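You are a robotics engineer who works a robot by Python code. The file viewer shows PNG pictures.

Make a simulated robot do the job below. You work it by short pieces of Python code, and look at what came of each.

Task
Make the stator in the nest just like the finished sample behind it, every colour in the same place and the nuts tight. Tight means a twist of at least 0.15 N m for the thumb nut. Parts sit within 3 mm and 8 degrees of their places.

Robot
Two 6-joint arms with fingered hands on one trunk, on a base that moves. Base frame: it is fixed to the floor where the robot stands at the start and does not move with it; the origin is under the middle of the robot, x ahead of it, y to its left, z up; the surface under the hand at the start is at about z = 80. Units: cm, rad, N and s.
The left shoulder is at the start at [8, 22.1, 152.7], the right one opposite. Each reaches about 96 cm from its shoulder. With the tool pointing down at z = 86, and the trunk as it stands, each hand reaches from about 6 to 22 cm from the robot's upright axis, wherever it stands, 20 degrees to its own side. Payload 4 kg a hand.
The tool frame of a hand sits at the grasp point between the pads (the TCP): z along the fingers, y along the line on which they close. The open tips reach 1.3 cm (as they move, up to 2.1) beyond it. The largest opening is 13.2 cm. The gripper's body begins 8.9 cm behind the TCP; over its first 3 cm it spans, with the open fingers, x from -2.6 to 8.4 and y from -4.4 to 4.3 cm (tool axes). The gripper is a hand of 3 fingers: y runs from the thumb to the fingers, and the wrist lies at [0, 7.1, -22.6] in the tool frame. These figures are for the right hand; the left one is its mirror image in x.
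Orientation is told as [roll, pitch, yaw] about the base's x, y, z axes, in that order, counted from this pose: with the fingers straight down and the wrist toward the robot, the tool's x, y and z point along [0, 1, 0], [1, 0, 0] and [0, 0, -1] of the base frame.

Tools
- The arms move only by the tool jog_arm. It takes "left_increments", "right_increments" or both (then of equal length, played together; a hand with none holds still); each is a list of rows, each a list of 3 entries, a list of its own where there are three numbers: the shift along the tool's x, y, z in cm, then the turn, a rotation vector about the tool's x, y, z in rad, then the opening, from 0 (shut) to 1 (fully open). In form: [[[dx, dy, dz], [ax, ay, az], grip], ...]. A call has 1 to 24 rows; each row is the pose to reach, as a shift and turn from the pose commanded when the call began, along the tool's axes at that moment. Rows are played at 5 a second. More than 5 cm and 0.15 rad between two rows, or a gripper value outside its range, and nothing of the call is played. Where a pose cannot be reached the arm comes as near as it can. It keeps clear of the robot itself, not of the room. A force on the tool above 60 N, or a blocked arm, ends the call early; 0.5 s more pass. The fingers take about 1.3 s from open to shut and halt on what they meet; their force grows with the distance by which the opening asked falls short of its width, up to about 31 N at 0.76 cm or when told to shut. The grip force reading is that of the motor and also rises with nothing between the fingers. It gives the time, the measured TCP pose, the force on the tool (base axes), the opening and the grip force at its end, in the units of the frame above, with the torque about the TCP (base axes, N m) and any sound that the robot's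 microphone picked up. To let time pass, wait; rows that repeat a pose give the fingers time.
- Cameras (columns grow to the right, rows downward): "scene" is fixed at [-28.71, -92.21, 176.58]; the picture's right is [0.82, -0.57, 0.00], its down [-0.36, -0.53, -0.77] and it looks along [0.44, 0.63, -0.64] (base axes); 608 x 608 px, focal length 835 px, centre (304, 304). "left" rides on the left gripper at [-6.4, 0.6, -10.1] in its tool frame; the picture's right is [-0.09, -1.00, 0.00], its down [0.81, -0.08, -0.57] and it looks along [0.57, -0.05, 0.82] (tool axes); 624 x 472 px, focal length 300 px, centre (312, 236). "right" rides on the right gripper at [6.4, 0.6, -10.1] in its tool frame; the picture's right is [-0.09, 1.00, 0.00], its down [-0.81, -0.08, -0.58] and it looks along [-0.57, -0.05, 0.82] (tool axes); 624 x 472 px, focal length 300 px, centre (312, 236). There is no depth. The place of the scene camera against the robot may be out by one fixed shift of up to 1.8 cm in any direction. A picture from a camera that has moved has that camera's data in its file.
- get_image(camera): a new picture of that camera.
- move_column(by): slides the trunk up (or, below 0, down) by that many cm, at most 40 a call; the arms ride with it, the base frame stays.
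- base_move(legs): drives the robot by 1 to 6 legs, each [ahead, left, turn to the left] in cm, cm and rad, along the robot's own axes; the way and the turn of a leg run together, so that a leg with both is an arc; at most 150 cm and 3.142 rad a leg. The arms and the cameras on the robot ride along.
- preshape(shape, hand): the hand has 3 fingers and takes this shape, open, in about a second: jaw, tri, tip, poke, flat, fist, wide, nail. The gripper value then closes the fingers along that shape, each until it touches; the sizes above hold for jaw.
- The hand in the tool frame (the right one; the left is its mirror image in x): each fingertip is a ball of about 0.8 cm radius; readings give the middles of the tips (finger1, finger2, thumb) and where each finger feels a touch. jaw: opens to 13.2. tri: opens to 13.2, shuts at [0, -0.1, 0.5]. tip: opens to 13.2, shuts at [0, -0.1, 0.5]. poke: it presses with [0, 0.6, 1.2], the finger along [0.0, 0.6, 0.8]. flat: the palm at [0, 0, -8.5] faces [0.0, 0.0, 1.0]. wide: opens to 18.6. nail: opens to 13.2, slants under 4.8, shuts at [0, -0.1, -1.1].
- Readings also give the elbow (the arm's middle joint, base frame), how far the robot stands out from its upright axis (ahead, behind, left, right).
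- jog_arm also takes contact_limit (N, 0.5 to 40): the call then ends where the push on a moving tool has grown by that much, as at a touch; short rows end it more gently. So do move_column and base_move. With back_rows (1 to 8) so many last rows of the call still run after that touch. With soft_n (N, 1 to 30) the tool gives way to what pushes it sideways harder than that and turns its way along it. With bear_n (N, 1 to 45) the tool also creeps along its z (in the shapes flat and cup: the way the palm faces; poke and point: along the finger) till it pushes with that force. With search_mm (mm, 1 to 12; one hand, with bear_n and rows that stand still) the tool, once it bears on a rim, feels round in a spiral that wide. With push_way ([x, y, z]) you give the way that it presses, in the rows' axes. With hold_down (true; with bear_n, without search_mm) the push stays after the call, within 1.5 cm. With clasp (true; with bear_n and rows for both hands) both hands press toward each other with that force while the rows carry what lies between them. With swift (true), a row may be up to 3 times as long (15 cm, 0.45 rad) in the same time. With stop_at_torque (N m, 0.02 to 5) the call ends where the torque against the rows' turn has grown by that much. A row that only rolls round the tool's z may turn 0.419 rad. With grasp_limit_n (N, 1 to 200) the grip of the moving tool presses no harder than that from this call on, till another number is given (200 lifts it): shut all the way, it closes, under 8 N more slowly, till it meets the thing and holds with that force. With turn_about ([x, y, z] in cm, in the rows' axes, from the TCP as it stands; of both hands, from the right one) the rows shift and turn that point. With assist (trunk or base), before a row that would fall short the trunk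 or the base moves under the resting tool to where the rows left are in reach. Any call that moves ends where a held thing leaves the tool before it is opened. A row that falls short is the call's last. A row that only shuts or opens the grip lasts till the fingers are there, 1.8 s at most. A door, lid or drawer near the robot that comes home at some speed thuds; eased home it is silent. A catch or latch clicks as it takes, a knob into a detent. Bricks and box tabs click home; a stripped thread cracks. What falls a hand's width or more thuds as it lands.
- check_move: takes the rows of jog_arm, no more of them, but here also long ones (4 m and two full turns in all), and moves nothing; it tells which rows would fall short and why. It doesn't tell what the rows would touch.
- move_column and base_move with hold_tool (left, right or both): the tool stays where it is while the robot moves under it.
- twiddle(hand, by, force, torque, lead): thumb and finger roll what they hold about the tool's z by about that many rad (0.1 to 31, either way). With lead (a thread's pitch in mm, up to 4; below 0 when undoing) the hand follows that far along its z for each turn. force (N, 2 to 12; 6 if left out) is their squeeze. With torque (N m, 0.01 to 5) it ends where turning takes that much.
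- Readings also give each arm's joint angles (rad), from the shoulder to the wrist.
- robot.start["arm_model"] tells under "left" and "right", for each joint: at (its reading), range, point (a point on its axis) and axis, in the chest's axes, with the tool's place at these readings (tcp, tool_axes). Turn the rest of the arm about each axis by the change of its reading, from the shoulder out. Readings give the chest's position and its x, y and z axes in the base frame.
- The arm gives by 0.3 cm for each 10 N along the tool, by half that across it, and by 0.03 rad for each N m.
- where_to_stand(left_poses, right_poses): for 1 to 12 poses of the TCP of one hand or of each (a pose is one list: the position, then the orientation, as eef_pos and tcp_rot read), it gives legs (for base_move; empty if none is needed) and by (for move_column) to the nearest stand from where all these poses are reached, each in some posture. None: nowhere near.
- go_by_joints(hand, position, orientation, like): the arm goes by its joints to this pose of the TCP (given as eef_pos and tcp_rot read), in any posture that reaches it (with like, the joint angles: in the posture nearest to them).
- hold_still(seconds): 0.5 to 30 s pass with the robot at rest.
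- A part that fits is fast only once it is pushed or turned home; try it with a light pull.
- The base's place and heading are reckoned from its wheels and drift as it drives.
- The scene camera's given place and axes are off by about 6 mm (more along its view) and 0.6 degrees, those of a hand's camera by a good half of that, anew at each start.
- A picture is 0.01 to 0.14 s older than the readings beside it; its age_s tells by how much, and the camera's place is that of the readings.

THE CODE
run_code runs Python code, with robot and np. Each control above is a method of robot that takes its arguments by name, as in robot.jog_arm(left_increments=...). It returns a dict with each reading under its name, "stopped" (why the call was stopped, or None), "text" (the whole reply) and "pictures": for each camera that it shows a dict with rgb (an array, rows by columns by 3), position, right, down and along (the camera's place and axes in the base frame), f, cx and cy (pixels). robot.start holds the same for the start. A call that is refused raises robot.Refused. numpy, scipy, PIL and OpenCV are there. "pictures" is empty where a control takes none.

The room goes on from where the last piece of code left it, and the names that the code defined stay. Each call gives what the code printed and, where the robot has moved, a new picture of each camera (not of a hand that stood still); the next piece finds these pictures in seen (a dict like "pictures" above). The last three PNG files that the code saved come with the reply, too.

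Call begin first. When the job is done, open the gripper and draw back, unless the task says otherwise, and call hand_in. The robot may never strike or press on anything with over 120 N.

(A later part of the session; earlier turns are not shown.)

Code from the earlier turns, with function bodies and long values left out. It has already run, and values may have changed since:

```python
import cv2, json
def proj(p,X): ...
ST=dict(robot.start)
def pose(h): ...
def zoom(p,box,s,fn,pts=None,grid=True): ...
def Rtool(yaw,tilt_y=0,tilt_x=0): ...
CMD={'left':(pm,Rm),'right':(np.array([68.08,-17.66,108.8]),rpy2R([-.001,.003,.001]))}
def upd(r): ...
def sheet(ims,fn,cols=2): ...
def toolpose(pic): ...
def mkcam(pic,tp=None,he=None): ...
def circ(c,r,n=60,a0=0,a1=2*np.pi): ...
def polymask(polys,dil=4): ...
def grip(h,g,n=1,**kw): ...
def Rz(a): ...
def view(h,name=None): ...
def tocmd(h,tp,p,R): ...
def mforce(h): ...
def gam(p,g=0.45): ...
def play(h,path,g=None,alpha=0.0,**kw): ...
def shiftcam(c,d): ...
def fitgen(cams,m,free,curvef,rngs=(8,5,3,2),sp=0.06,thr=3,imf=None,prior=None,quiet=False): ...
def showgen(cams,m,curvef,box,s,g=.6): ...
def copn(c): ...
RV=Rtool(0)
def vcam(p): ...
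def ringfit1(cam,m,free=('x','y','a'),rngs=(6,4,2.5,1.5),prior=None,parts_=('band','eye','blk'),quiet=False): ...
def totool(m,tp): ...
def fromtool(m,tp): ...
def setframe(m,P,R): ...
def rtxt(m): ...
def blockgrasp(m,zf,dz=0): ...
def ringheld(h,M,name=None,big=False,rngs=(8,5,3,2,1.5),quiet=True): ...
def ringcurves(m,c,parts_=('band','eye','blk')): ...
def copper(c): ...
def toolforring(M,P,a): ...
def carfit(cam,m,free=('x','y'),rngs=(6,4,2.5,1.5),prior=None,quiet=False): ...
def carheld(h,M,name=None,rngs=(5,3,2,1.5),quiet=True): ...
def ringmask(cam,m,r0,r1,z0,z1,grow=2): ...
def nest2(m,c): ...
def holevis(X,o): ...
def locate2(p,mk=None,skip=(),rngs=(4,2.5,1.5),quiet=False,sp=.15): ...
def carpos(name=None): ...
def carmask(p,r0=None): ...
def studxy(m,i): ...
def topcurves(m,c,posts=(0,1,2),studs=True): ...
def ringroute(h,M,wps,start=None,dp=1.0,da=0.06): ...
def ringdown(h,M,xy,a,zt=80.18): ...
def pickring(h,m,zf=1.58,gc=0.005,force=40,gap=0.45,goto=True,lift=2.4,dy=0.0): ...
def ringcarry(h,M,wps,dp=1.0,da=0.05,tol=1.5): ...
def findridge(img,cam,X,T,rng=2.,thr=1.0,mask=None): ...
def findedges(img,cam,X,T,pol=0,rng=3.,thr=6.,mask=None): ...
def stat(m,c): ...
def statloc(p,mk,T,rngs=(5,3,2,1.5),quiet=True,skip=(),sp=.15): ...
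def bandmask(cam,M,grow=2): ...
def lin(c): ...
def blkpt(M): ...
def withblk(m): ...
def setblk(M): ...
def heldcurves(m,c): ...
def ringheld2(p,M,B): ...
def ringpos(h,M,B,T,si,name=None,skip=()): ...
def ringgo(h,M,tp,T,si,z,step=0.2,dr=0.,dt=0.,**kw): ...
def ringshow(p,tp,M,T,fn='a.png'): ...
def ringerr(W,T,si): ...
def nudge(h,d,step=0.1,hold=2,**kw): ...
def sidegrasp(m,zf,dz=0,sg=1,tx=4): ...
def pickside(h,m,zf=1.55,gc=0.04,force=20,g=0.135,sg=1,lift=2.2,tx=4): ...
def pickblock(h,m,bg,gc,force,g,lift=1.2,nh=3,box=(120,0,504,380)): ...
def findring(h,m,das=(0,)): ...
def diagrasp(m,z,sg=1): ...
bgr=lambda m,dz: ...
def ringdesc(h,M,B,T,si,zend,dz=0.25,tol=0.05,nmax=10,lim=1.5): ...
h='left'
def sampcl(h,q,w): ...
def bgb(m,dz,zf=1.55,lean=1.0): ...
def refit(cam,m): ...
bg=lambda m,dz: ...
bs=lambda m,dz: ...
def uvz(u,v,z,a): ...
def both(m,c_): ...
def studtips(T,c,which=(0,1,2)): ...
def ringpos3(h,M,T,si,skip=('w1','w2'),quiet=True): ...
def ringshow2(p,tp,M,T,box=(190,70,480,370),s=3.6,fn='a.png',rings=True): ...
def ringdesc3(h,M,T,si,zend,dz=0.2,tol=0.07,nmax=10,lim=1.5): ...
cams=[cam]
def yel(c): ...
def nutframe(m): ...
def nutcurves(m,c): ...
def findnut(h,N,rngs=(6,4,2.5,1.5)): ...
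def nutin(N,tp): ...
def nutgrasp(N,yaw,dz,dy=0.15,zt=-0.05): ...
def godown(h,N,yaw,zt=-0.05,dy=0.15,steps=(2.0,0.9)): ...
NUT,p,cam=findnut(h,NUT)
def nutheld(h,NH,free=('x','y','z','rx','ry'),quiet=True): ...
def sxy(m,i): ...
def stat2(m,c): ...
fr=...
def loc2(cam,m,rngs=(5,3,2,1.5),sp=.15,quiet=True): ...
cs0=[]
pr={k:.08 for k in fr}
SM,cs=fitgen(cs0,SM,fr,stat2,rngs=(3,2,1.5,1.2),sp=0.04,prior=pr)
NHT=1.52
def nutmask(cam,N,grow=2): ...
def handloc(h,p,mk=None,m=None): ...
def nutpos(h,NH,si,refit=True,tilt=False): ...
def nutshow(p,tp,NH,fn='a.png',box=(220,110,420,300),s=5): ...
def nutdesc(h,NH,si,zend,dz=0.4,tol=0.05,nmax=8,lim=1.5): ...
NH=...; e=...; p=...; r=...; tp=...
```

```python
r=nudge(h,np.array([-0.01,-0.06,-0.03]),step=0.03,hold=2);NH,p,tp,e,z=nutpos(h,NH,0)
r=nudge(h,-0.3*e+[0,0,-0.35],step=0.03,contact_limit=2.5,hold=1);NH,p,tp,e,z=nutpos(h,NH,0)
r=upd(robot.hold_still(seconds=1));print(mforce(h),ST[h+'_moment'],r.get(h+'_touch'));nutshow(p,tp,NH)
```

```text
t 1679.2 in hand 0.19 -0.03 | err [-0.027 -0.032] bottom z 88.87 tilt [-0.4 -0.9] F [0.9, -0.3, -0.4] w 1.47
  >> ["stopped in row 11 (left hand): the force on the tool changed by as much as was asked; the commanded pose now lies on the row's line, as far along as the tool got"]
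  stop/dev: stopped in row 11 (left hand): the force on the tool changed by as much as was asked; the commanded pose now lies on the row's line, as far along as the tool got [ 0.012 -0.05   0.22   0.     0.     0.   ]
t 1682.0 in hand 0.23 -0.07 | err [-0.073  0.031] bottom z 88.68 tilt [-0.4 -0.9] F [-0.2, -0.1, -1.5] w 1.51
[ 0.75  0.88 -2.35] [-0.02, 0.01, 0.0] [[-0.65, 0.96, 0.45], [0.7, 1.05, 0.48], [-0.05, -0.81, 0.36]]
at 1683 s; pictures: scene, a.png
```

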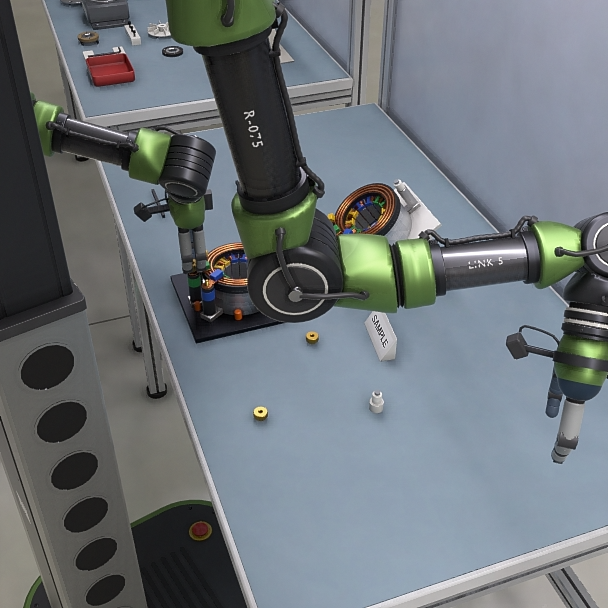

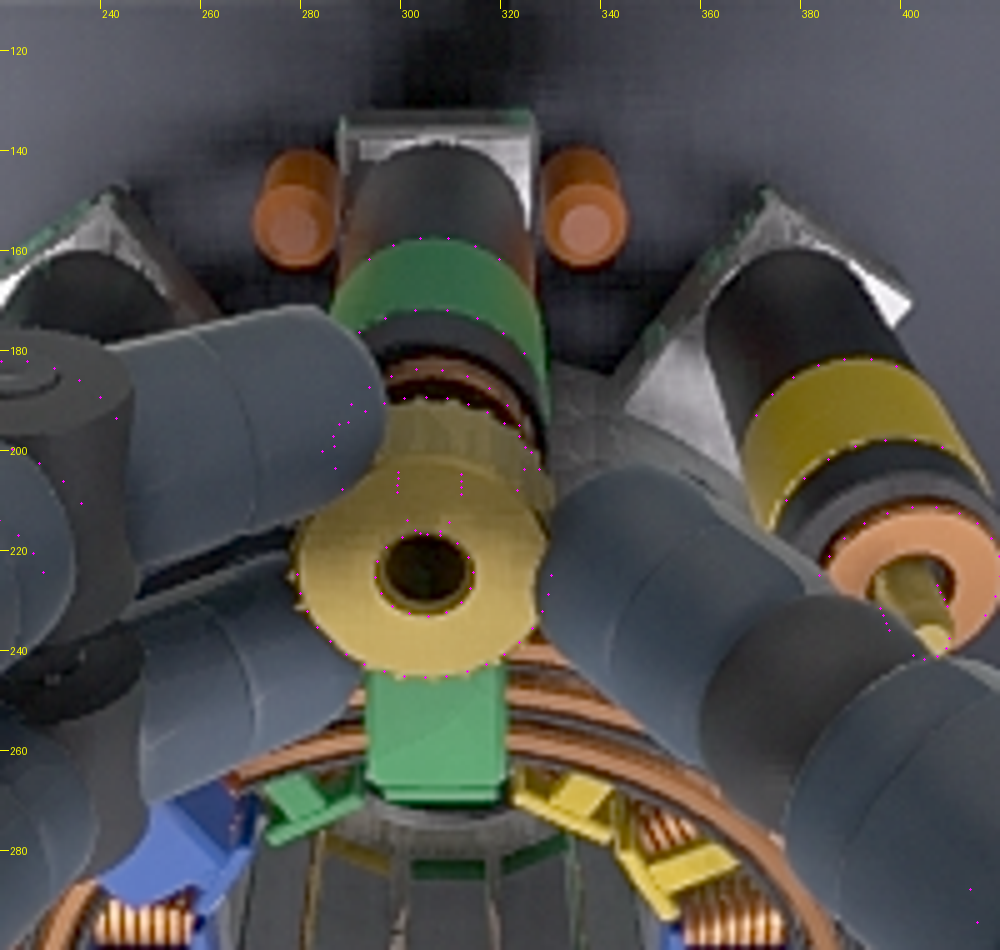

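```python
def yawof(R): return np.degrees(np.arctan2(R[1,1],R[0,1]))
def turnpath(h,dpsi,dz=0.,piv=(0,0.21,0),da=0.12):
    p0,R0_=CMD[h];c=p0+R0_@np.array(piv);n=int(np.ceil(abs(np.radians(dpsi))/da));out=[]
    for k in range(1,n+1):
        Q=Rz(np.radians(dpsi)*k/n);out.append((c+Q@(p0-c)+[0,0,dz*k/n],Q@R0_))
    return out
def nutz(h,si,z0,p=None):
    if p is None: p,cam=view(h)
    S=sxy(SM,si);N=dict(NUT,x=S[0],y=S[1],z=z0,rx=0.,ry=0.);c0=mkcam(p)
    tp=handloc(h,p,nutmask(c0,N,3));c=mkcam(p,tp);c['mask']=p['mask']
    N,_=fitgen([c],N,['x','y','z'],lambda m,c:{k:v for k,v in nutcurves(m,c).items() if k!='bot'},rngs=(4,2.5,1.5),sp=1e-3,prior=dict(x=.004,y=.004,z=.3),quiet=True)
    return N,tp,p
N,tp,p=nutz(h,0,90.15);print(N['z'],nutin(N,tp).round(2),yawof(CMD[h][1]))
r=play(h,turnpath(h,-33,-0.06,da=0.06),stop_at_torque=0.1);r=upd(robot.hold_still(seconds=0.5));print(mforce(h),ST[h+'_moment'],r.get(h+'_touch'))
N,tp,p=nutz(h,0,N['z']);print(N['z'],nutin(N,tp).round(2),yawof(CMD[h][1]))
c=mkcam(p,tp);showgen([c],{},lambda m,c_:{**stat2(SM,c_),**nutcurves(N,c_)},(200,110,420,310),4.5,.65)[0].save('a.png')
```

```text
90.08139895652076 [0.02 0.19 0.08] -110.17978400365732
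[-0.59  1.16  0.62] [-0.01, 0.06, -0.01] [[-0.72, 1.0, 0.52], [0.74, 1.02, 0.52], [-0.02, -0.76, 0.48]]
90.0625136376181 [-0.02  0.21  0.05] -143.17978400365732
at 1686 s; pictures: scene, left, a.png
```

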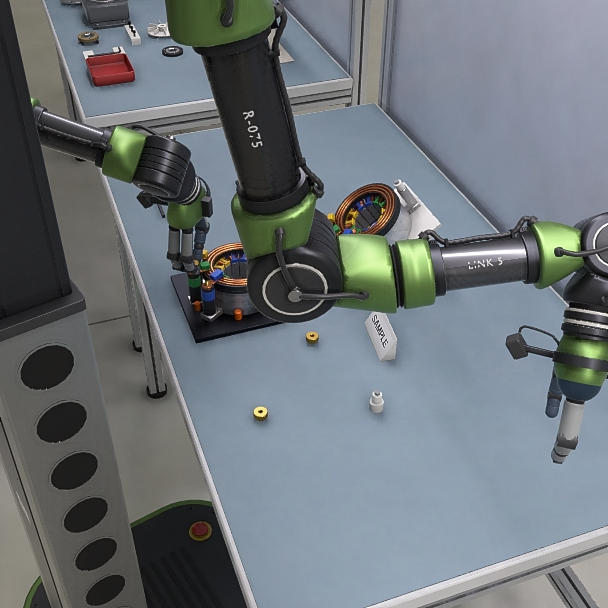

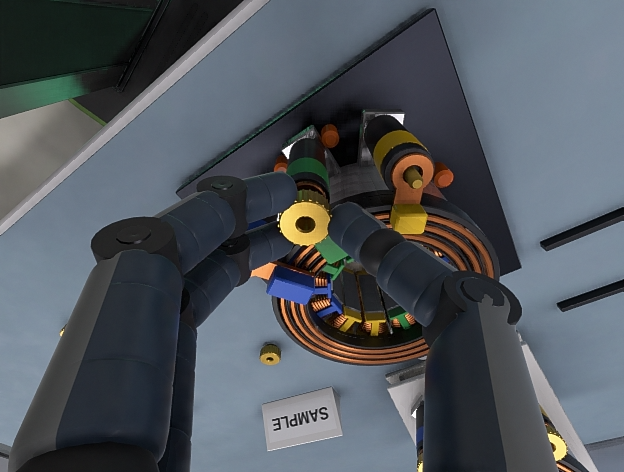

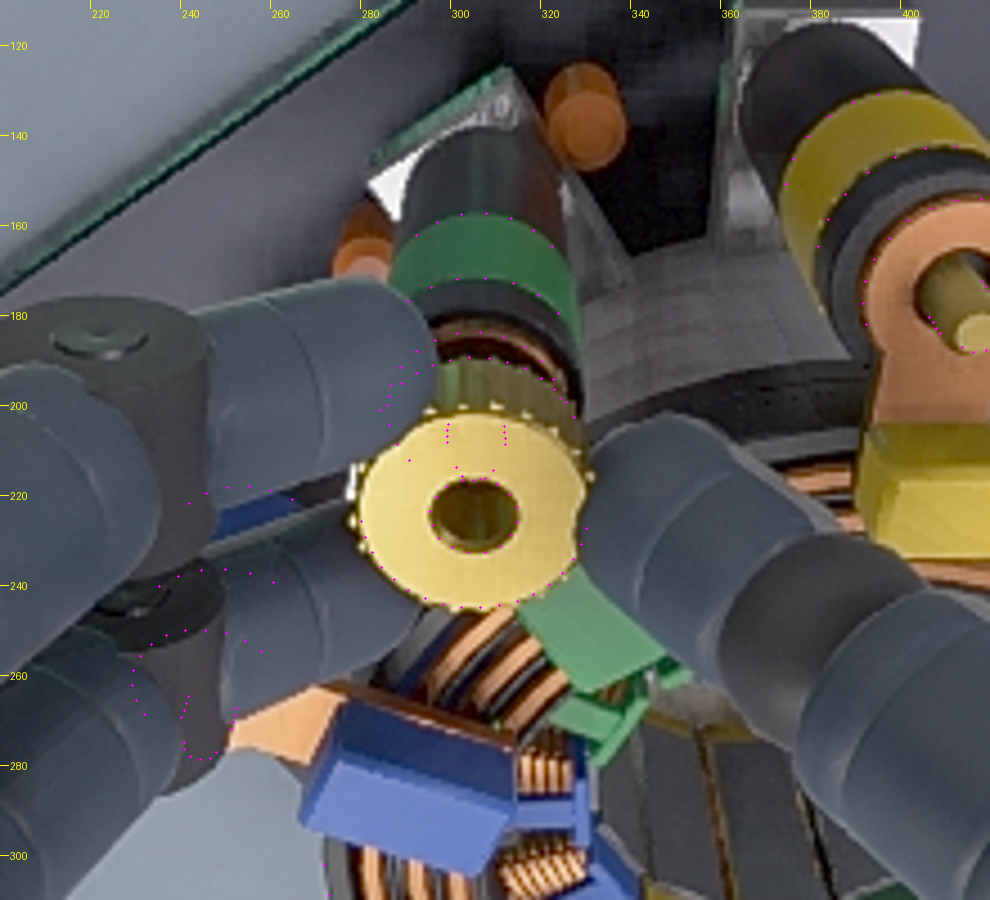

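```python
GOPEN=0.175
def regrip(h,si,N,tp,psi0,zt=0.05,force=9,gc=0.07,tol=0.09):
    grip(h,GOPEN)
    P,R=nutgrasp(N,psi0,0,0.21,zt);pc,Rc=tocmd(h,tp,P,R);Rc=Rtool(yawof(Rc)) if False else Rc
    path=turnpath(h,(psi0-yawof(tp[1])+180)%360-180,da=0.13);n=len(path);d=pc-path[-1][0]
    path=[(p_+d*(k+1)/n,R_) for k,(p_,R_) in enumerate(path)];path[-1]=(pc,Rc)
    r=play(h,path,contact_limit=4)
    for it in range(3):
        N,tp,p=nutz(h,si,N['z']);e=nutin(N,tp)-[0,0.21,zt]
        if np.abs(e).max()<tol+0.03*it: break
        nudge(h,0.7*tp[1]@e,hold=1)
    r=grip(h,gc,grasp_limit_n=force)
    return N,tp,p,e
def stroke(h,si,N,tp,psi0,psi1,tq=0.1,da=0.1,**kw):
    N,tp,p,e=regrip(h,si,N,tp,psi0,**kw);f0=ST[h+'_wrist_force'];y0=yawof(pose(h)[1])
    r=play(h,turnpath(h,psi1-psi0,-0.01,da=da),stop_at_torque=tq)
    N2,tp,p=nutz(h,si,N['z']);turned=(y0-yawof(pose(h)[1])+180)%360-180
    print('t',ST['t'],'top %.2f'%N2['z'],'e',e.round(2),'turned %.0f'%turned,'F',f0,ST[h+'_wrist_force'],'M',ST[h+'_moment'],'gf',ST[h+'_grip_force'],'stop' if r['stopped'] else '')
    return N2,tp,p,r,turned
TOT=33
for k in range(5):
    N,tp,p,r,t_=stroke(h,0,N,tp,-107,-143);TOT+=t_
    if r['stopped']: break
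print(TOT);c=mkcam(p,tp);showgen([c],{},lambda m,c_:{**stat2(SM,c_),**nutcurves(N,c_)},(200,110,420,310),4.5,.65)[0].save('a.png')
```

```text
t 1692.3 top 90.06 e [-0.06 -0.02  0.02] turned 36 F [0.0, 0.1, -0.4] [1.8, -1.7, 0.0] M [-0.02, 0.07, 0.03] gf 8.8 
t 1698.3 top 90.05 e [0.07 0.07 0.09] turned 36 F [-0.3, -2.0, -1.1] [1.1, -1.5, 0.5] M [0.02, -0.04, 0.07] gf 9.4 
t 1703.8 top 90.03 e [-0.02 -0.02  0.05] turned 36 F [0.5, 0.7, -0.2] [1.9, 0.7, 0.6] M [-0.05, -0.01, 0.01] gf 8.8 
t 1710.1 top 90.01 e [-0.    0.02  0.04] turned 36 F [0.1, 0.5, 0.0] [-1.4, -1.6, -0.2] M [-0.02, 0.03, 0.04] gf 8.5 
t 1716.3 top 90.00 e [0.   0.03 0.09] turned 36 F [0.7, -1.2, -0.1] [-0.7, -2.5, 0.7] M [-0.04, 0.02, 0.03] gf 8.7 
212.3930856554607
at 1716 s; pictures: scene, a.png
```

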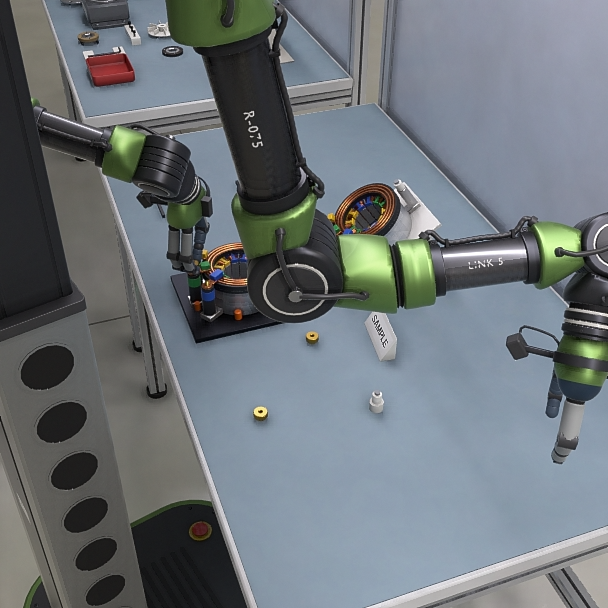

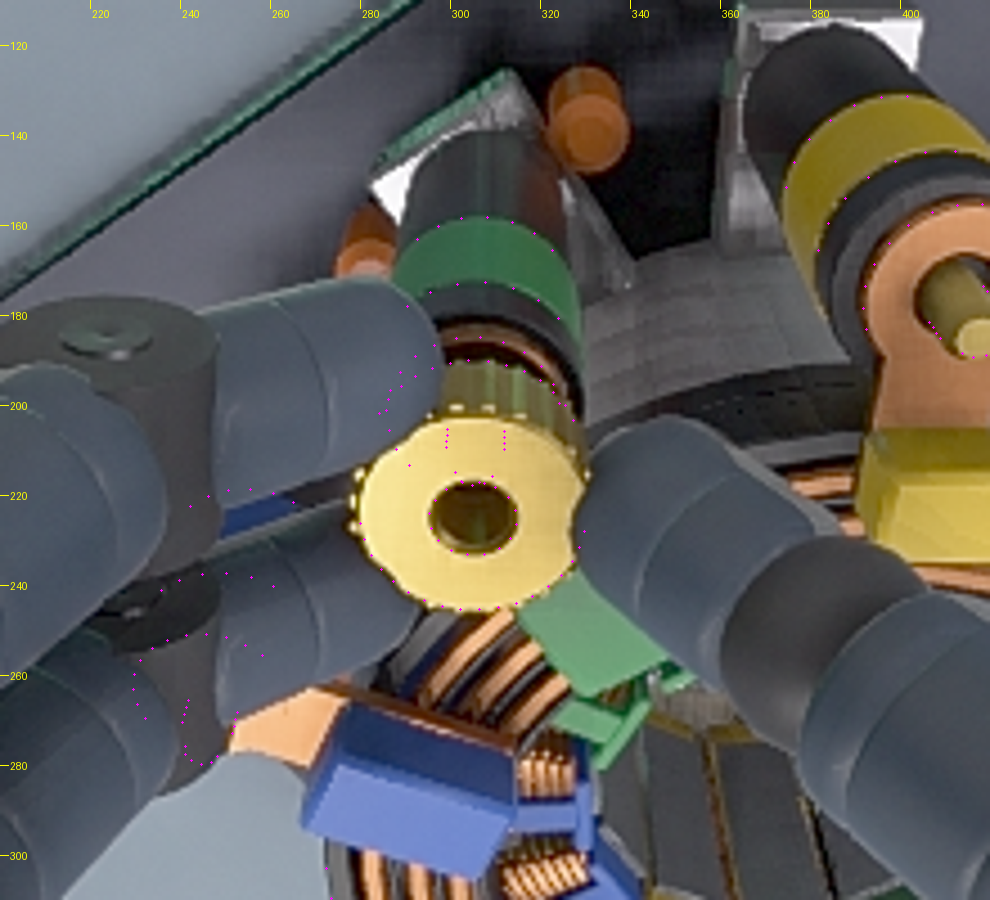

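```python
import time
t0=time.time()
for k in range(16):
    N,tp,p,r,t_=stroke(h,0,N,tp,-108,-142);TOT+=t_
    if r['stopped']: break
print(TOT,time.time()-t0);c=mkcam(p,tp);showgen([c],{},lambda m,c_:{**stat2(SM,c_),**nutcurves(N,c_)},(200,110,420,310),4.5,.65)[0].save('a.png')
```

```text
t 1722.3 top 90.01 e [ 0.01  0.01 -0.02] turned 34 F [0.8, 0.5, -0.9] [0.9, -1.2, 0.7] M [0.01, -0.02, 0.01] gf 9.3 
t 1728.3 top 90.01 e [-0.01 -0.04 -0.02] turned 34 F [-0.3, -0.4, 0.1] [0.2, -0.4, 0.6] M [0.02, 0.05, -0.01] gf 6.1 
t 1734.0 top 89.99 e [-0.03  0.01  0.06] turned 34 F [0.4, -0.7, 0.5] [1.9, 0.4, 0.4] M [0.01, 0.03, 0.02] gf 8.8 
t 1740.5 top 89.98 e [-0.05 -0.06 -0.06] turned 34 F [-0.3, 0.2, 0.5] [-0.7, -1.5, -0.8] M [0.0, -0.01, 0.06] gf 9.4 
t 1746.3 top 89.97 e [-0.06 -0.11  0.03] turned 34 F [0.6, 1.3, 0.4] [0.9, -0.6, 0.1] M [-0.04, 0.0, 0.07] gf 8.7 
t 1752.0 top 89.96 e [-0.01  0.01 -0.09] turned 34 F [0.2, 1.4, -0.4] [0.0, 1.2, 0.5] M [0.01, 0.0, 0.05] gf 9.0 
t 1758.9 top 89.95 e [-0.08  0.02 -0.01] turned 34 F [0.2, -0.4, -0.5] [0.9, -3.4, 0.5] M [0.0, 0.02, 0.02] gf 9.4 
t 1763.8 top 89.95 e [ 0.04 -0.07  0.01] turned 34 F [0.4, 1.8, -0.2] [1.1, 3.4, -0.1] M [0.0, -0.01, 0.02] gf 9.0 
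t 1769.9 top 89.94 e [ 0.11 -0.06 -0.04] turned 34 F [0.4, 0.5, 0.2] [1.5, -0.1, -0.5] M [0.02, 0.04, 0.01] gf 9.0 
t 1777.3 top 89.95 e [ 0.09 -0.   -0.  ] turned 34 F [0.0, 0.9, 0.3] [0.6, -0.1, 0.1] M [0.0, 0.0, 0.04] gf 9.1 
t 1783.0 top 89.92 e [ 0.03  0.05 -0.06] turned 34 F [0.6, -0.7, 0.0] [-0.6, -0.4, 0.0] M [-0.01, 0.02, 0.02] gf 6.8 
t 1788.9 top 89.92 e [0.02 0.   0.  ] turned 34 F [-0.2, 1.8, -0.1] [1.5, 2.2, -1.3] M [0.01, 0.0, 0.03] gf 8.5 
t 1796.2 top 89.91 e [-0.03  0.01  0.  ] turned 34 F [-0.4, 1.1, 0.4] [0.4, -1.8, 0.1] M [0.0, -0.01, 0.03] gf 9.1 
t 1801.8 top 89.91 e [-0.04  0.01  0.07] turned 34 F [0.2, 1.3, 0.3] [0.4, -1.6, -0.4] M [-0.01, -0.02, 0.01] gf 9.2 
t 1808.0 top 89.91 e [-0.04 -0.01  0.08] turned 34 F [-0.8, -1.1, -0.3] [1.4, -1.1, 1.0] M [-0.01, -0.03, 0.04] gf 9.4 
t 1814.7 top 89.90 e [ 0.07 -0.01 -0.01] turned 34 F [0.2, 0.0, -0.2] [1.8, 0.6, -0.1] M [-0.03, 0.03, 0.02] gf 8.9 
754.2965682901934 264.1647529602051
at 1815 s; pictures: scene, a.png
```

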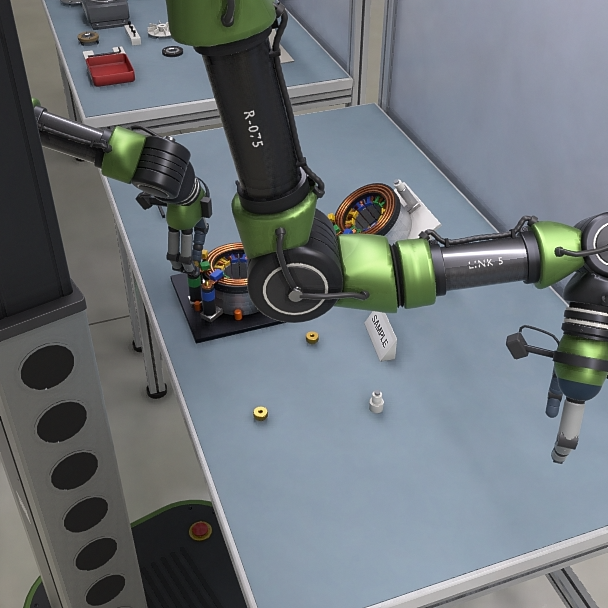

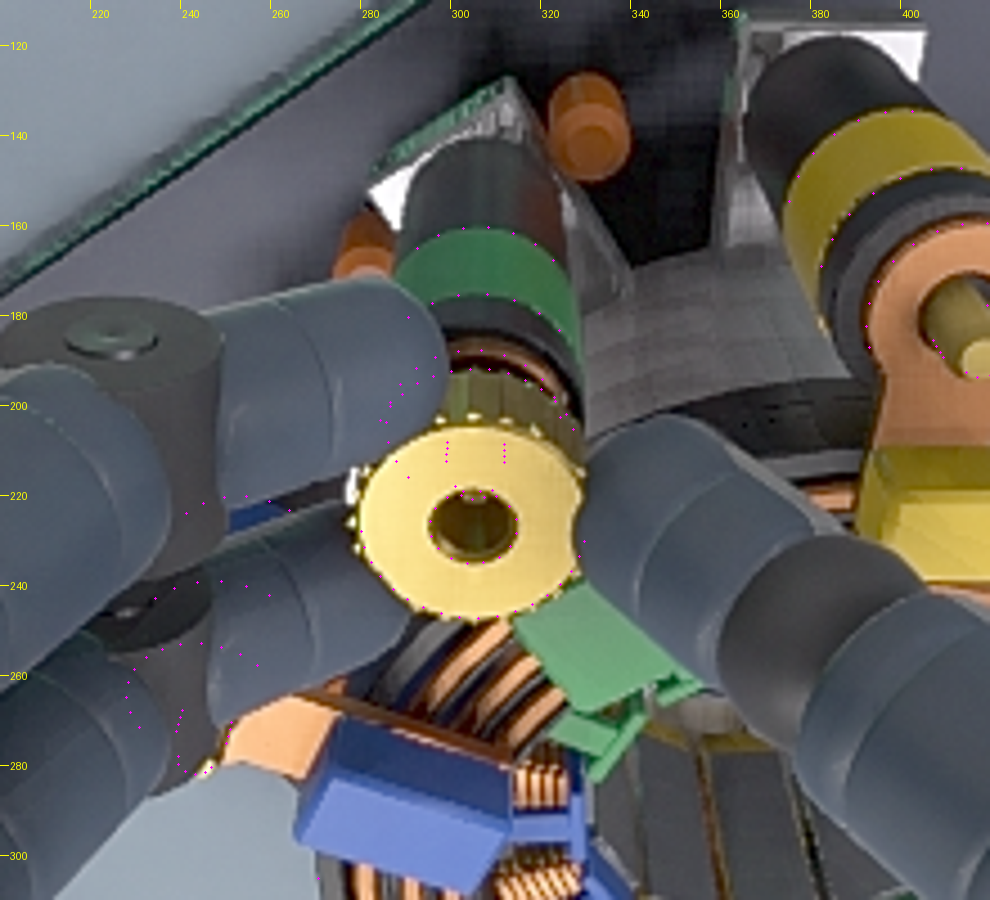

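```python
for k in range(17):
    N,tp,p,r,t_=stroke(h,0,N,tp,-108,-142);TOT+=t_
    if r['stopped']: break
print(TOT);c=mkcam(p,tp);showgen([c],{},lambda m,c_:{**stat2(SM,c_),**nutcurves(N,c_)},(200,110,420,310),4.5,.65)[0].save('a.png')
```

```text
t 1820.7 top 89.88 e [0.02 0.01 0.  ] turned 34 F [-0.6, 0.2, -0.7] [0.3, 1.8, 0.5] M [-0.02, 0.04, 0.05] gf 8.8 
t 1827.4 top 89.88 e [-0.1   0.01 -0.07] turned 34 F [0.7, 1.8, -0.5] [0.9, -1.0, -0.6] M [-0.03, 0.01, 0.03] gf 5.9 
t 1833.9 top 89.88 e [-0.02 -0.02 -0.02] turned 34 F [0.5, 1.2, -0.5] [0.9, 0.9, 0.2] M [0.01, 0.03, 0.01] gf 8.9 
t 1839.5 top 89.86 e [-0.07  0.02  0.05] turned 34 F [-0.1, -0.5, 0.0] [1.7, -1.5, 0.2] M [-0.01, 0.0, 0.02] gf 9.4 
t 1846.2 top 89.85 e [ 0.08 -0.08 -0.02] turned 34 F [2.0, 0.5, 0.1] [-2.1, 1.4, -0.1] M [0.01, 0.01, 0.0] gf 9.3 
t 1852.4 top 89.86 e [ 0.01 -0.03  0.02] turned 34 F [0.4, 0.3, -0.5] [0.9, 2.1, 0.5] M [0.0, 0.03, 0.05] gf 8.5 
t 1859.0 top 89.83 e [0.11 0.01 0.05] turned 34 F [-1.1, 1.2, -0.1] [1.7, 2.7, -0.2] M [-0.01, -0.03, 0.02] gf 9.4 
t 1864.6 top 89.83 e [-0.02  0.    0.07] turned 34 F [-1.1, -0.2, -1.0] [2.2, 2.1, 0.0] M [0.01, 0.02, 0.02] gf 9.3 
t 1870.5 top 89.83 e [-0.05 -0.01  0.05] turned 34 F [0.1, 0.2, -0.4] [1.1, -0.8, 0.4] M [-0.01, -0.02, 0.04] gf 9.2 
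t 1876.5 top 89.83 e [-0.   -0.07  0.06] turned 34 F [0.7, 2.4, 0.6] [1.7, 2.3, -0.5] M [0.02, -0.03, 0.03] gf 9.4 
t 1883.7 top 89.81 e [-0.04  0.01 -0.01] turned 34 F [0.2, -0.3, -1.2] [0.2, -1.1, -0.4] M [-0.02, -0.01, 0.02] gf 6.3 
t 1889.5 top 89.80 e [0.01 0.02 0.01] turned 34 F [0.0, -1.0, 0.5] [1.0, 0.8, -0.1] M [-0.03, -0.04, 0.02] gf 6.0 
t 1896.0 top 89.79 e [ 0.07 -0.06 -0.01] turned 34 F [1.0, -0.6, -0.5] [0.8, 2.8, -0.6] M [0.03, -0.02, 0.0] gf 9.2 
t 1903.1 top 89.78 e [-0.01 -0.06  0.01] turned 34 F [1.4, 0.8, -0.1] [2.3, -2.6, 1.4] M [0.01, -0.03, 0.04] gf 8.7 
t 1909.0 top 89.78 e [-0.01 -0.05 -0.07] turned 34 F [0.8, 2.7, 1.0] [1.3, 0.1, -0.5] M [-0.03, 0.01, 0.01] gf 9.4 
t 1915.5 top 89.78 e [-0.04 -0.    0.04] turned 34 F [0.1, -0.3, -0.3] [1.0, -1.3, -0.8] M [0.01, -0.02, 0.05] gf 9.0 
t 1920.7 top 89.76 e [-0.07  0.09  0.05] turned 34 F [-0.5, -0.6, -0.9] [2.2, 1.7, -0.4] M [-0.01, 0.02, 0.03] gf 9.5 
1329.8326734991056
at 1921 s; pictures: scene, a.png
```

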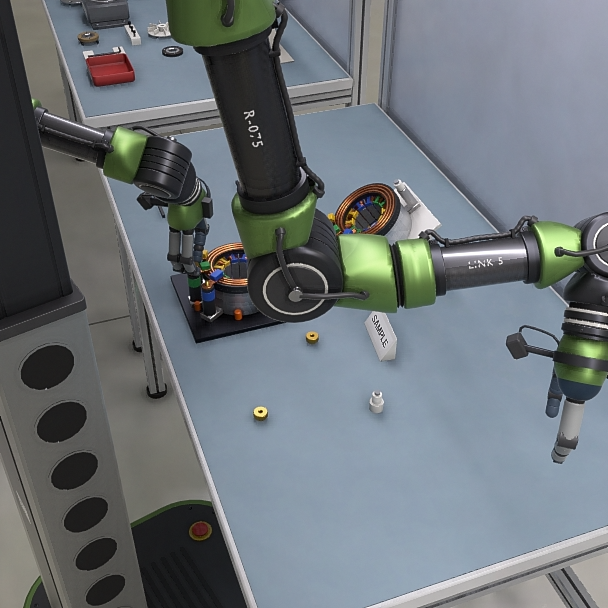

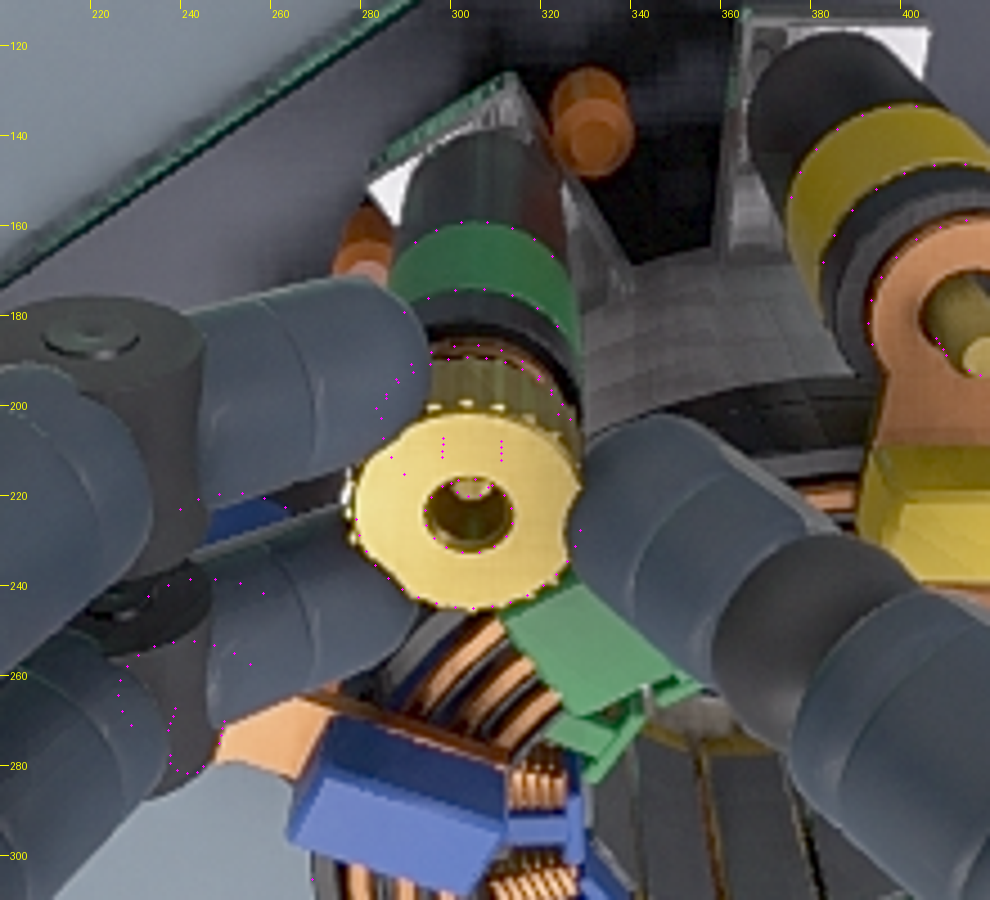

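```python
for k in range(14):
    N,tp,p,r,t_=stroke(h,0,N,tp,-108,-141,tq=0.09,da=0.07);TOT+=t_
    if r['stopped'] or ST[h+'_moment'][2]>0.1: break
print(TOT);r=upd(robot.hold_still(seconds=0.5));print(mforce(h),ST[h+'_moment'],r.get(h+'_touch'))
c=mkcam(p,tp);showgen([c],{},lambda m,c_:{**stat2(SM,c_),**nutcurves(N,c_)},(200,110,420,310),4.5,.65)[0].save('a.png')
```

```text
t 1927.3 top 89.78 e [ 0.09 -0.01  0.02] turned 33 F [-1.1, 0.1, 0.3] [2.1, 0.6, 0.3] M [0.01, 0.02, 0.04] gf 9.4 
t 1934.5 top 89.73 e [ 0.07 -0.02  0.04] turned 33 F [0.8, 1.8, -0.1] [2.3, 2.1, -0.4] M [-0.01, 0.01, 0.02] gf 9.0 
t 1940.8 top 89.74 e [ 0.01  0.01 -0.  ] turned 32 F [0.6, 0.3, -0.3] [1.4, 0.2, 0.7] M [-0.04, -0.04, 0.01] gf 9.3 
t 1947.6 top 89.73 e [-0.   -0.04 -0.01] turned 33 F [0.4, -0.2, -0.5] [1.6, 0.6, 0.5] M [0.0, 0.01, 0.03] gf 9.1 
t 1955.1 top 89.71 e [ 0.05 -0.03 -0.04] turned 33 F [0.0, 0.7, 0.1] [4.4, 1.6, -0.4] M [-0.02, 0.03, 0.02] gf 9.3 
t 1961.8 top 89.72 e [ 0.03 -0.05  0.01] turned 33 F [-0.4, -0.3, 0.4] [-2.4, 0.0, -0.4] M [-0.02, 0.06, 0.0] gf 9.2 
t 1969.2 top 89.73 e [-0.01  0.    0.07] turned 33 F [-0.4, 1.7, 0.2] [-1.2, -0.1, -0.4] M [-0.04, 0.02, 0.01] gf 8.4 
t 1976.1 top 89.70 e [ 0.04 -0.05  0.08] turned 33 F [0.0, 0.4, 1.3] [1.8, 1.9, 0.2] M [-0.05, 0.0, 0.06] gf 9.2 
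t 1982.6 top 89.71 e [-0.05 -0.05 -0.03] turned 33 F [0.5, 0.0, 0.7] [0.0, -1.5, 0.7] M [-0.01, 0.01, 0.11] gf 8.7 
1624.7340506529404
[-0.02 -0.81  0.79] [-0.04, 0.0, 0.04] [[-0.74, 1.05, 0.54], [0.75, 0.99, 0.5], [0.01, -0.76, 0.42]]
at 1983 s; pictures: scene, a.png
```

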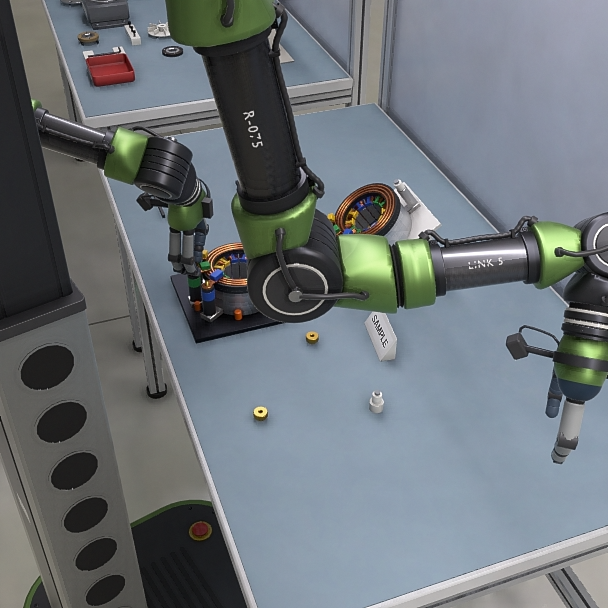

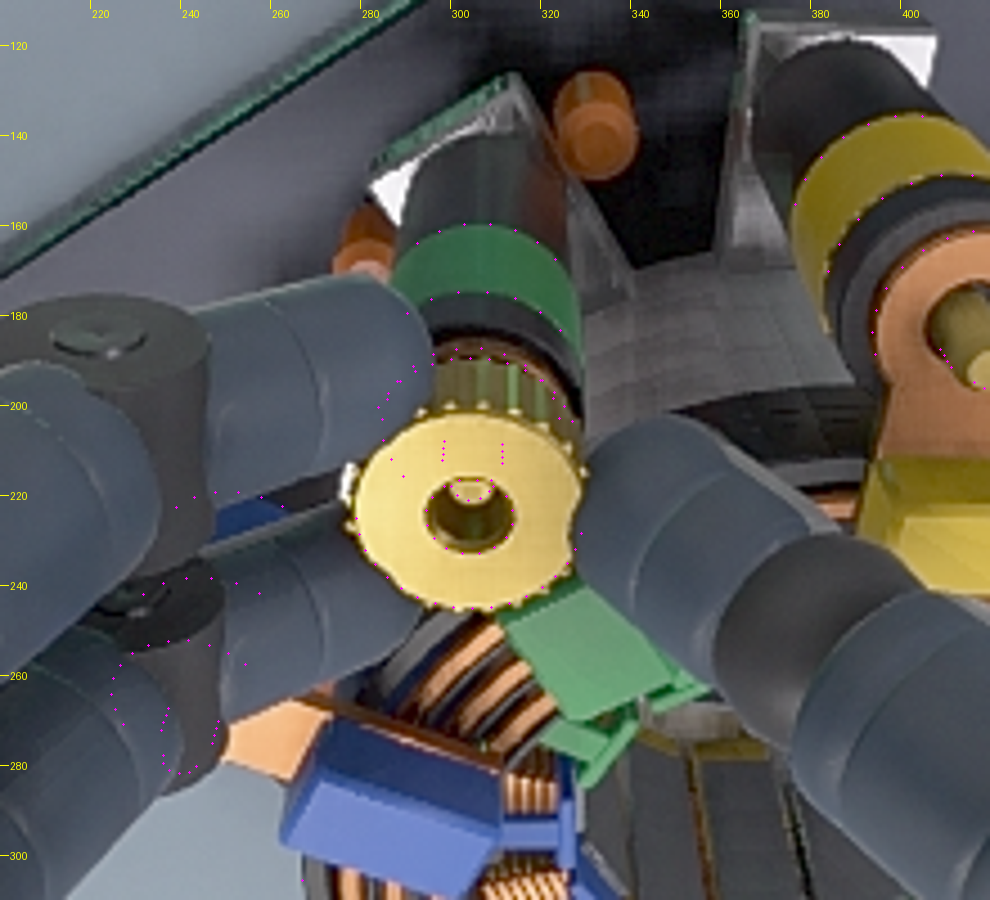

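```python
def tighten(h,si,N,tp,psi0,psi1,target=0.22,force=20,step=3.0,gc=0.02):
    N,tp,p,e=regrip(h,si,N,tp,psi0,force=force,gc=gc,zt=0.0)
    print('grip',ST[h+'_grip_force'],ST[h+'_grip_width'],ST[h+'_fingertips'],'M',ST[h+'_moment'],'F',ST[h+'_wrist_force']);log=[];ims=[view(h)[0]]
    for k in range(int(abs(psi1-psi0)/step)):
        r=play(h,turnpath(h,-step,0,da=0.06),stop_at_torque=0.3);log.append(ST[h+'_moment'][2])
        if r['stopped'] or log[-1]>=target: break
    print('Mz',log,'F',ST[h+'_wrist_force'],'gf',ST[h+'_grip_force'],r.get(h+'_touch'),ST[h+'_fingertips'])
    N,tp,p=nutz(h,si,N['z']);ims.append(p);print('top %.2f'%N['z'],'yaw',yawof(pose(h)[1]))
    sheet([zoom(gam(q,.65),(250,165,370,275),6,None) for q in ims],'a.png')
    return N,tp,log
N,tp,log=tighten(h,0,N,tp,-109,-140)
```

```text
grip 20.0 1.32 [[-1.11, 1.3, 0.5], [1.2, 1.28, 0.5], [0.04, -1.4, 0.32]] M [-0.04, 0.05, 0.05] F [-1.4, -0.5, 0.3]
Mz [0.01, 0.03, 0.04, 0.04, 0.07, 0.09, 0.06, 0.06, 0.09, 0.14] F [-1.1, -2.3, 0.0] gf 20.4 [[-0.71, 0.94, 0.53], [0.74, 0.9, 0.55], [-0.03, -0.8, 0.31]] [[-1.11, 1.3, 0.5], [1.2, 1.28, 0.5], [0.04, -1.4, 0.32]]
top 89.68 yaw -138.88496953971153
at 1995 s; pictures: scene, a.png
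```

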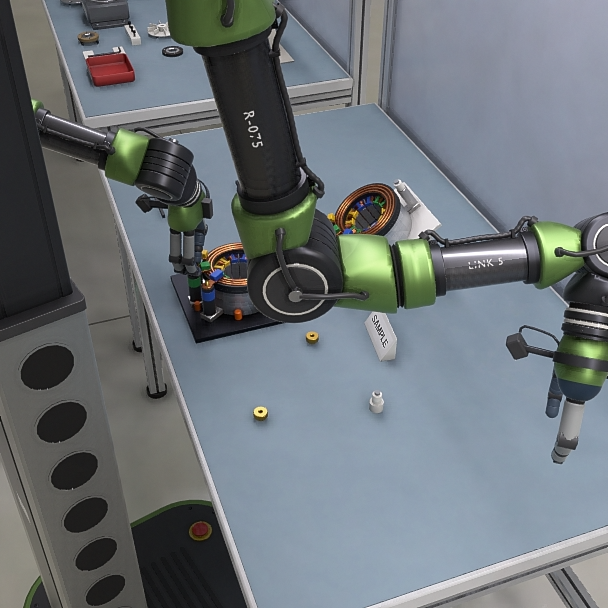

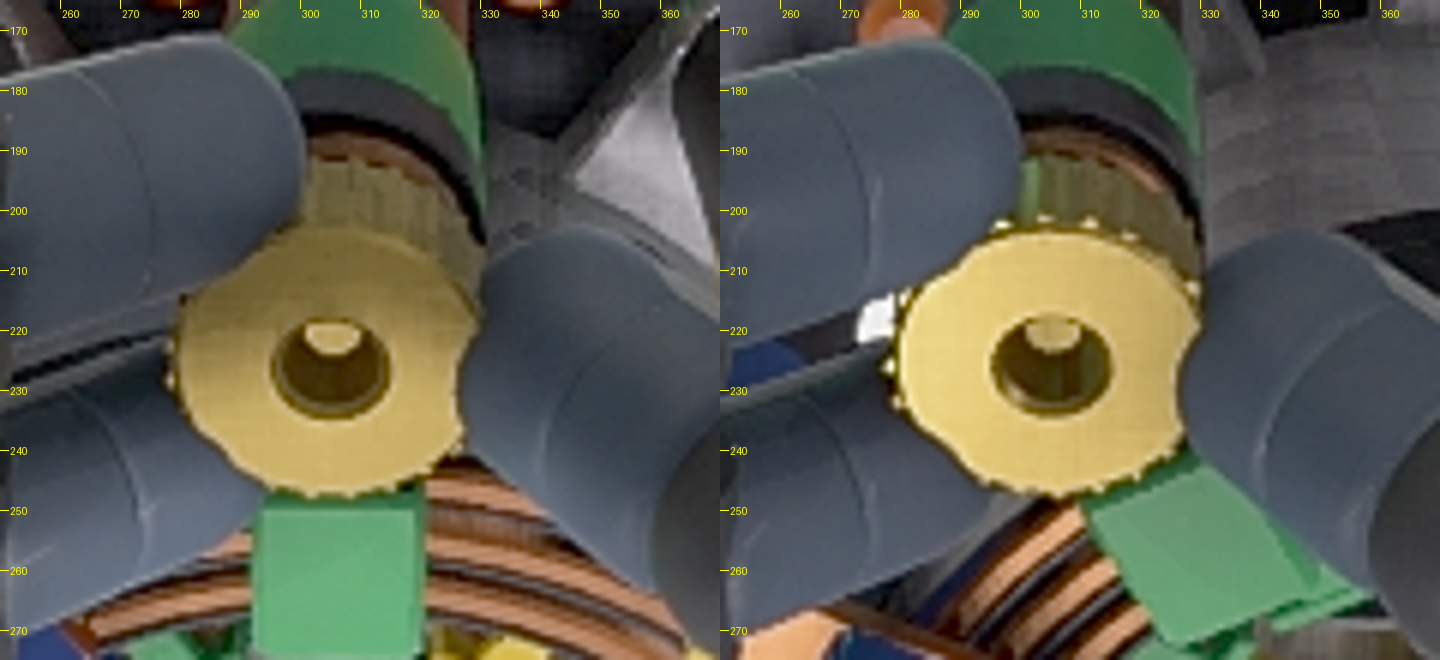

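```python
N,tp,log=tighten(h,0,N,tp,-109,-139,target=0.22)
ms=[]
for i in range(4): r=upd(robot.hold_still(seconds=0.5));ms.append(ST[h+'_moment'][2])
print(ms)
```

```text
grip 20.1 1.24 [[-1.23, 1.37, 0.59], [1.18, 1.42, 0.47], [-0.07, -1.46, 0.3]] M [-0.05, 0.0, -0.02] F [0.5, 1.1, -0.1]
Mz [0.08, 0.1, 0.11, 0.14, 0.08, 0.12, 0.11, 0.13, 0.16, 0.12] F [1.8, 1.3, -0.9] gf 20.1 [[-0.7, 0.98, 0.55], [0.81, 0.96, 0.54], [-0.01, -0.82, 0.32]] [[-1.2, 1.34, 0.54], [1.2, 1.35, 0.49], [0.04, -1.48, 0.29]]
top 89.69 yaw -138.94226531922462
[0.06, 0.07, 0.08, 0.1]
at 2008 s; pictures: scene, a.png
```

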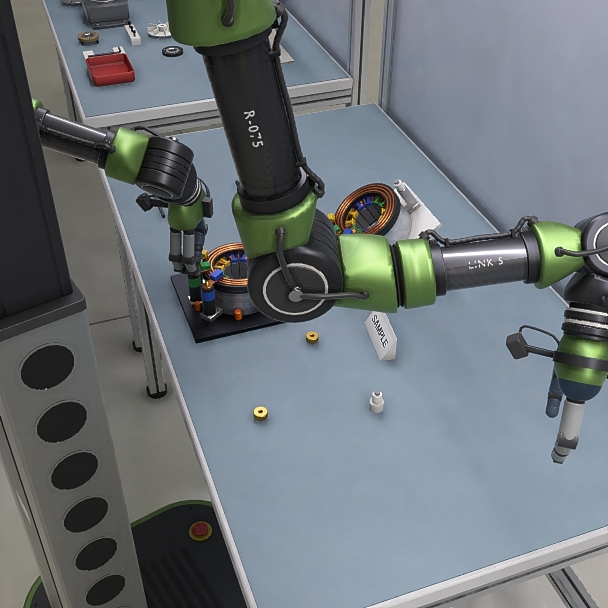

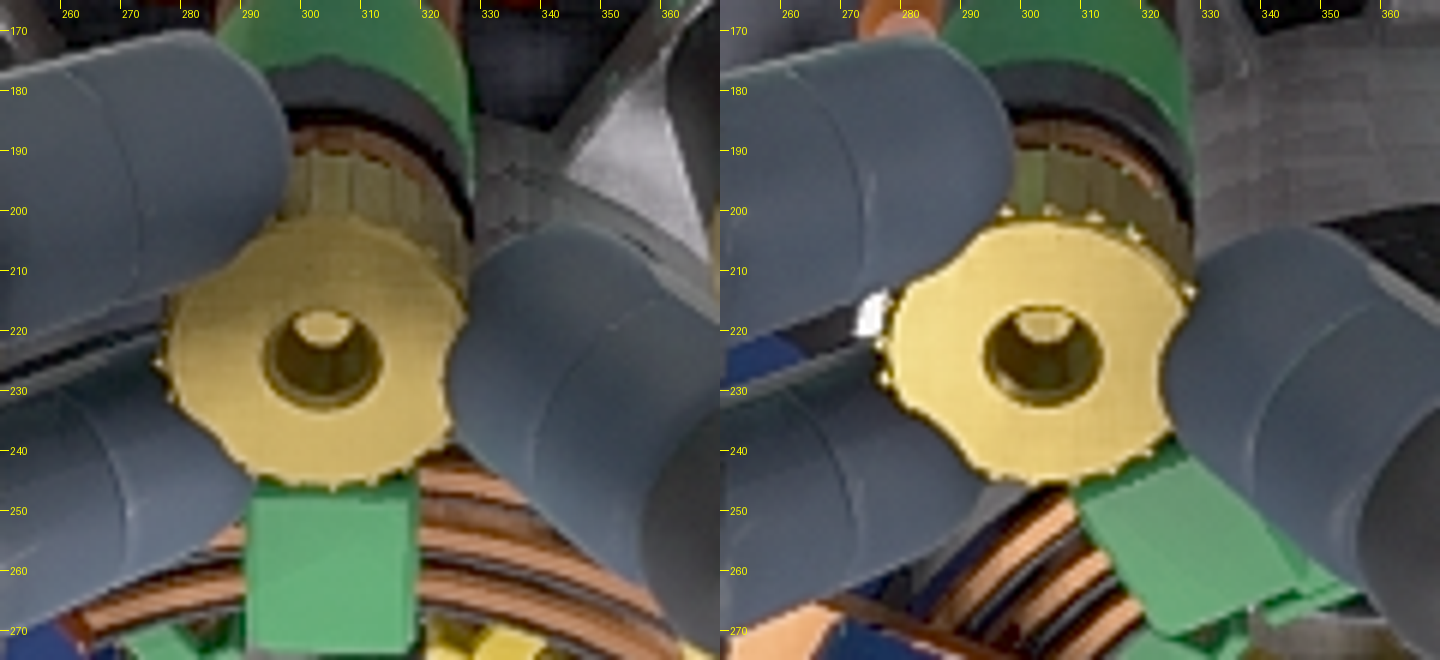

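```python
N,tp,log=tighten(h,0,N,tp,-109,-139,target=0.23)
if max(log)<0.23: N,tp,log=tighten(h,0,N,tp,-109,-139,target=0.23)
ms=[]
for i in range(3): r=upd(robot.hold_still(seconds=0.5));ms.append(ST[h+'_moment'][2])
print(ms)
```

```text
grip 19.7 1.41 [[-1.24, 1.38, 0.47], [1.16, 1.55, 0.54], [0.03, -1.31, 0.4]] M [-0.01, -0.02, 0.03] F [-1.2, 1.5, 0.0]
Mz [0.04, 0.04, 0.14, 0.14, 0.14, 0.18, 0.17, 0.12, 0.14, 0.16] F [1.6, -3.6, 0.7] gf 20.3 [[-0.83, 1.13, 0.47], [0.78, 0.99, 0.39], [-0.01, -0.75, 0.26]] [[-1.22, 1.41, 0.44], [1.12, 1.29, 0.42], [0.03, -1.31, 0.4]]
top 89.69 yaw -138.99956109873773
grip 13.9 1.39 [[-1.21, 1.26, 0.57], [1.15, 1.34, 0.49], [-0.02, -1.52, 0.33]] M [-0.04, 0.04, 0.03] F [-0.4, 0.1, -0.1]
Mz [0.03, 0.11, 0.13, 0.15, 0.13, 0.17, 0.18, 0.2, 0.2, 0.2] F [2.5, 0.8, -0.1] gf 20.5 [[-0.72, 0.84, 0.51], [0.79, 0.91, 0.53], [0.0, -0.89, 0.34]] [[-1.21, 1.26, 0.57], [1.23, 1.17, 0.56], [-0.01, -1.54, 0.27]]
top 89.68 yaw -138.7703779806854
[0.13, 0.19, 0.21]
at 2034 s; pictures: scene, a.png
```

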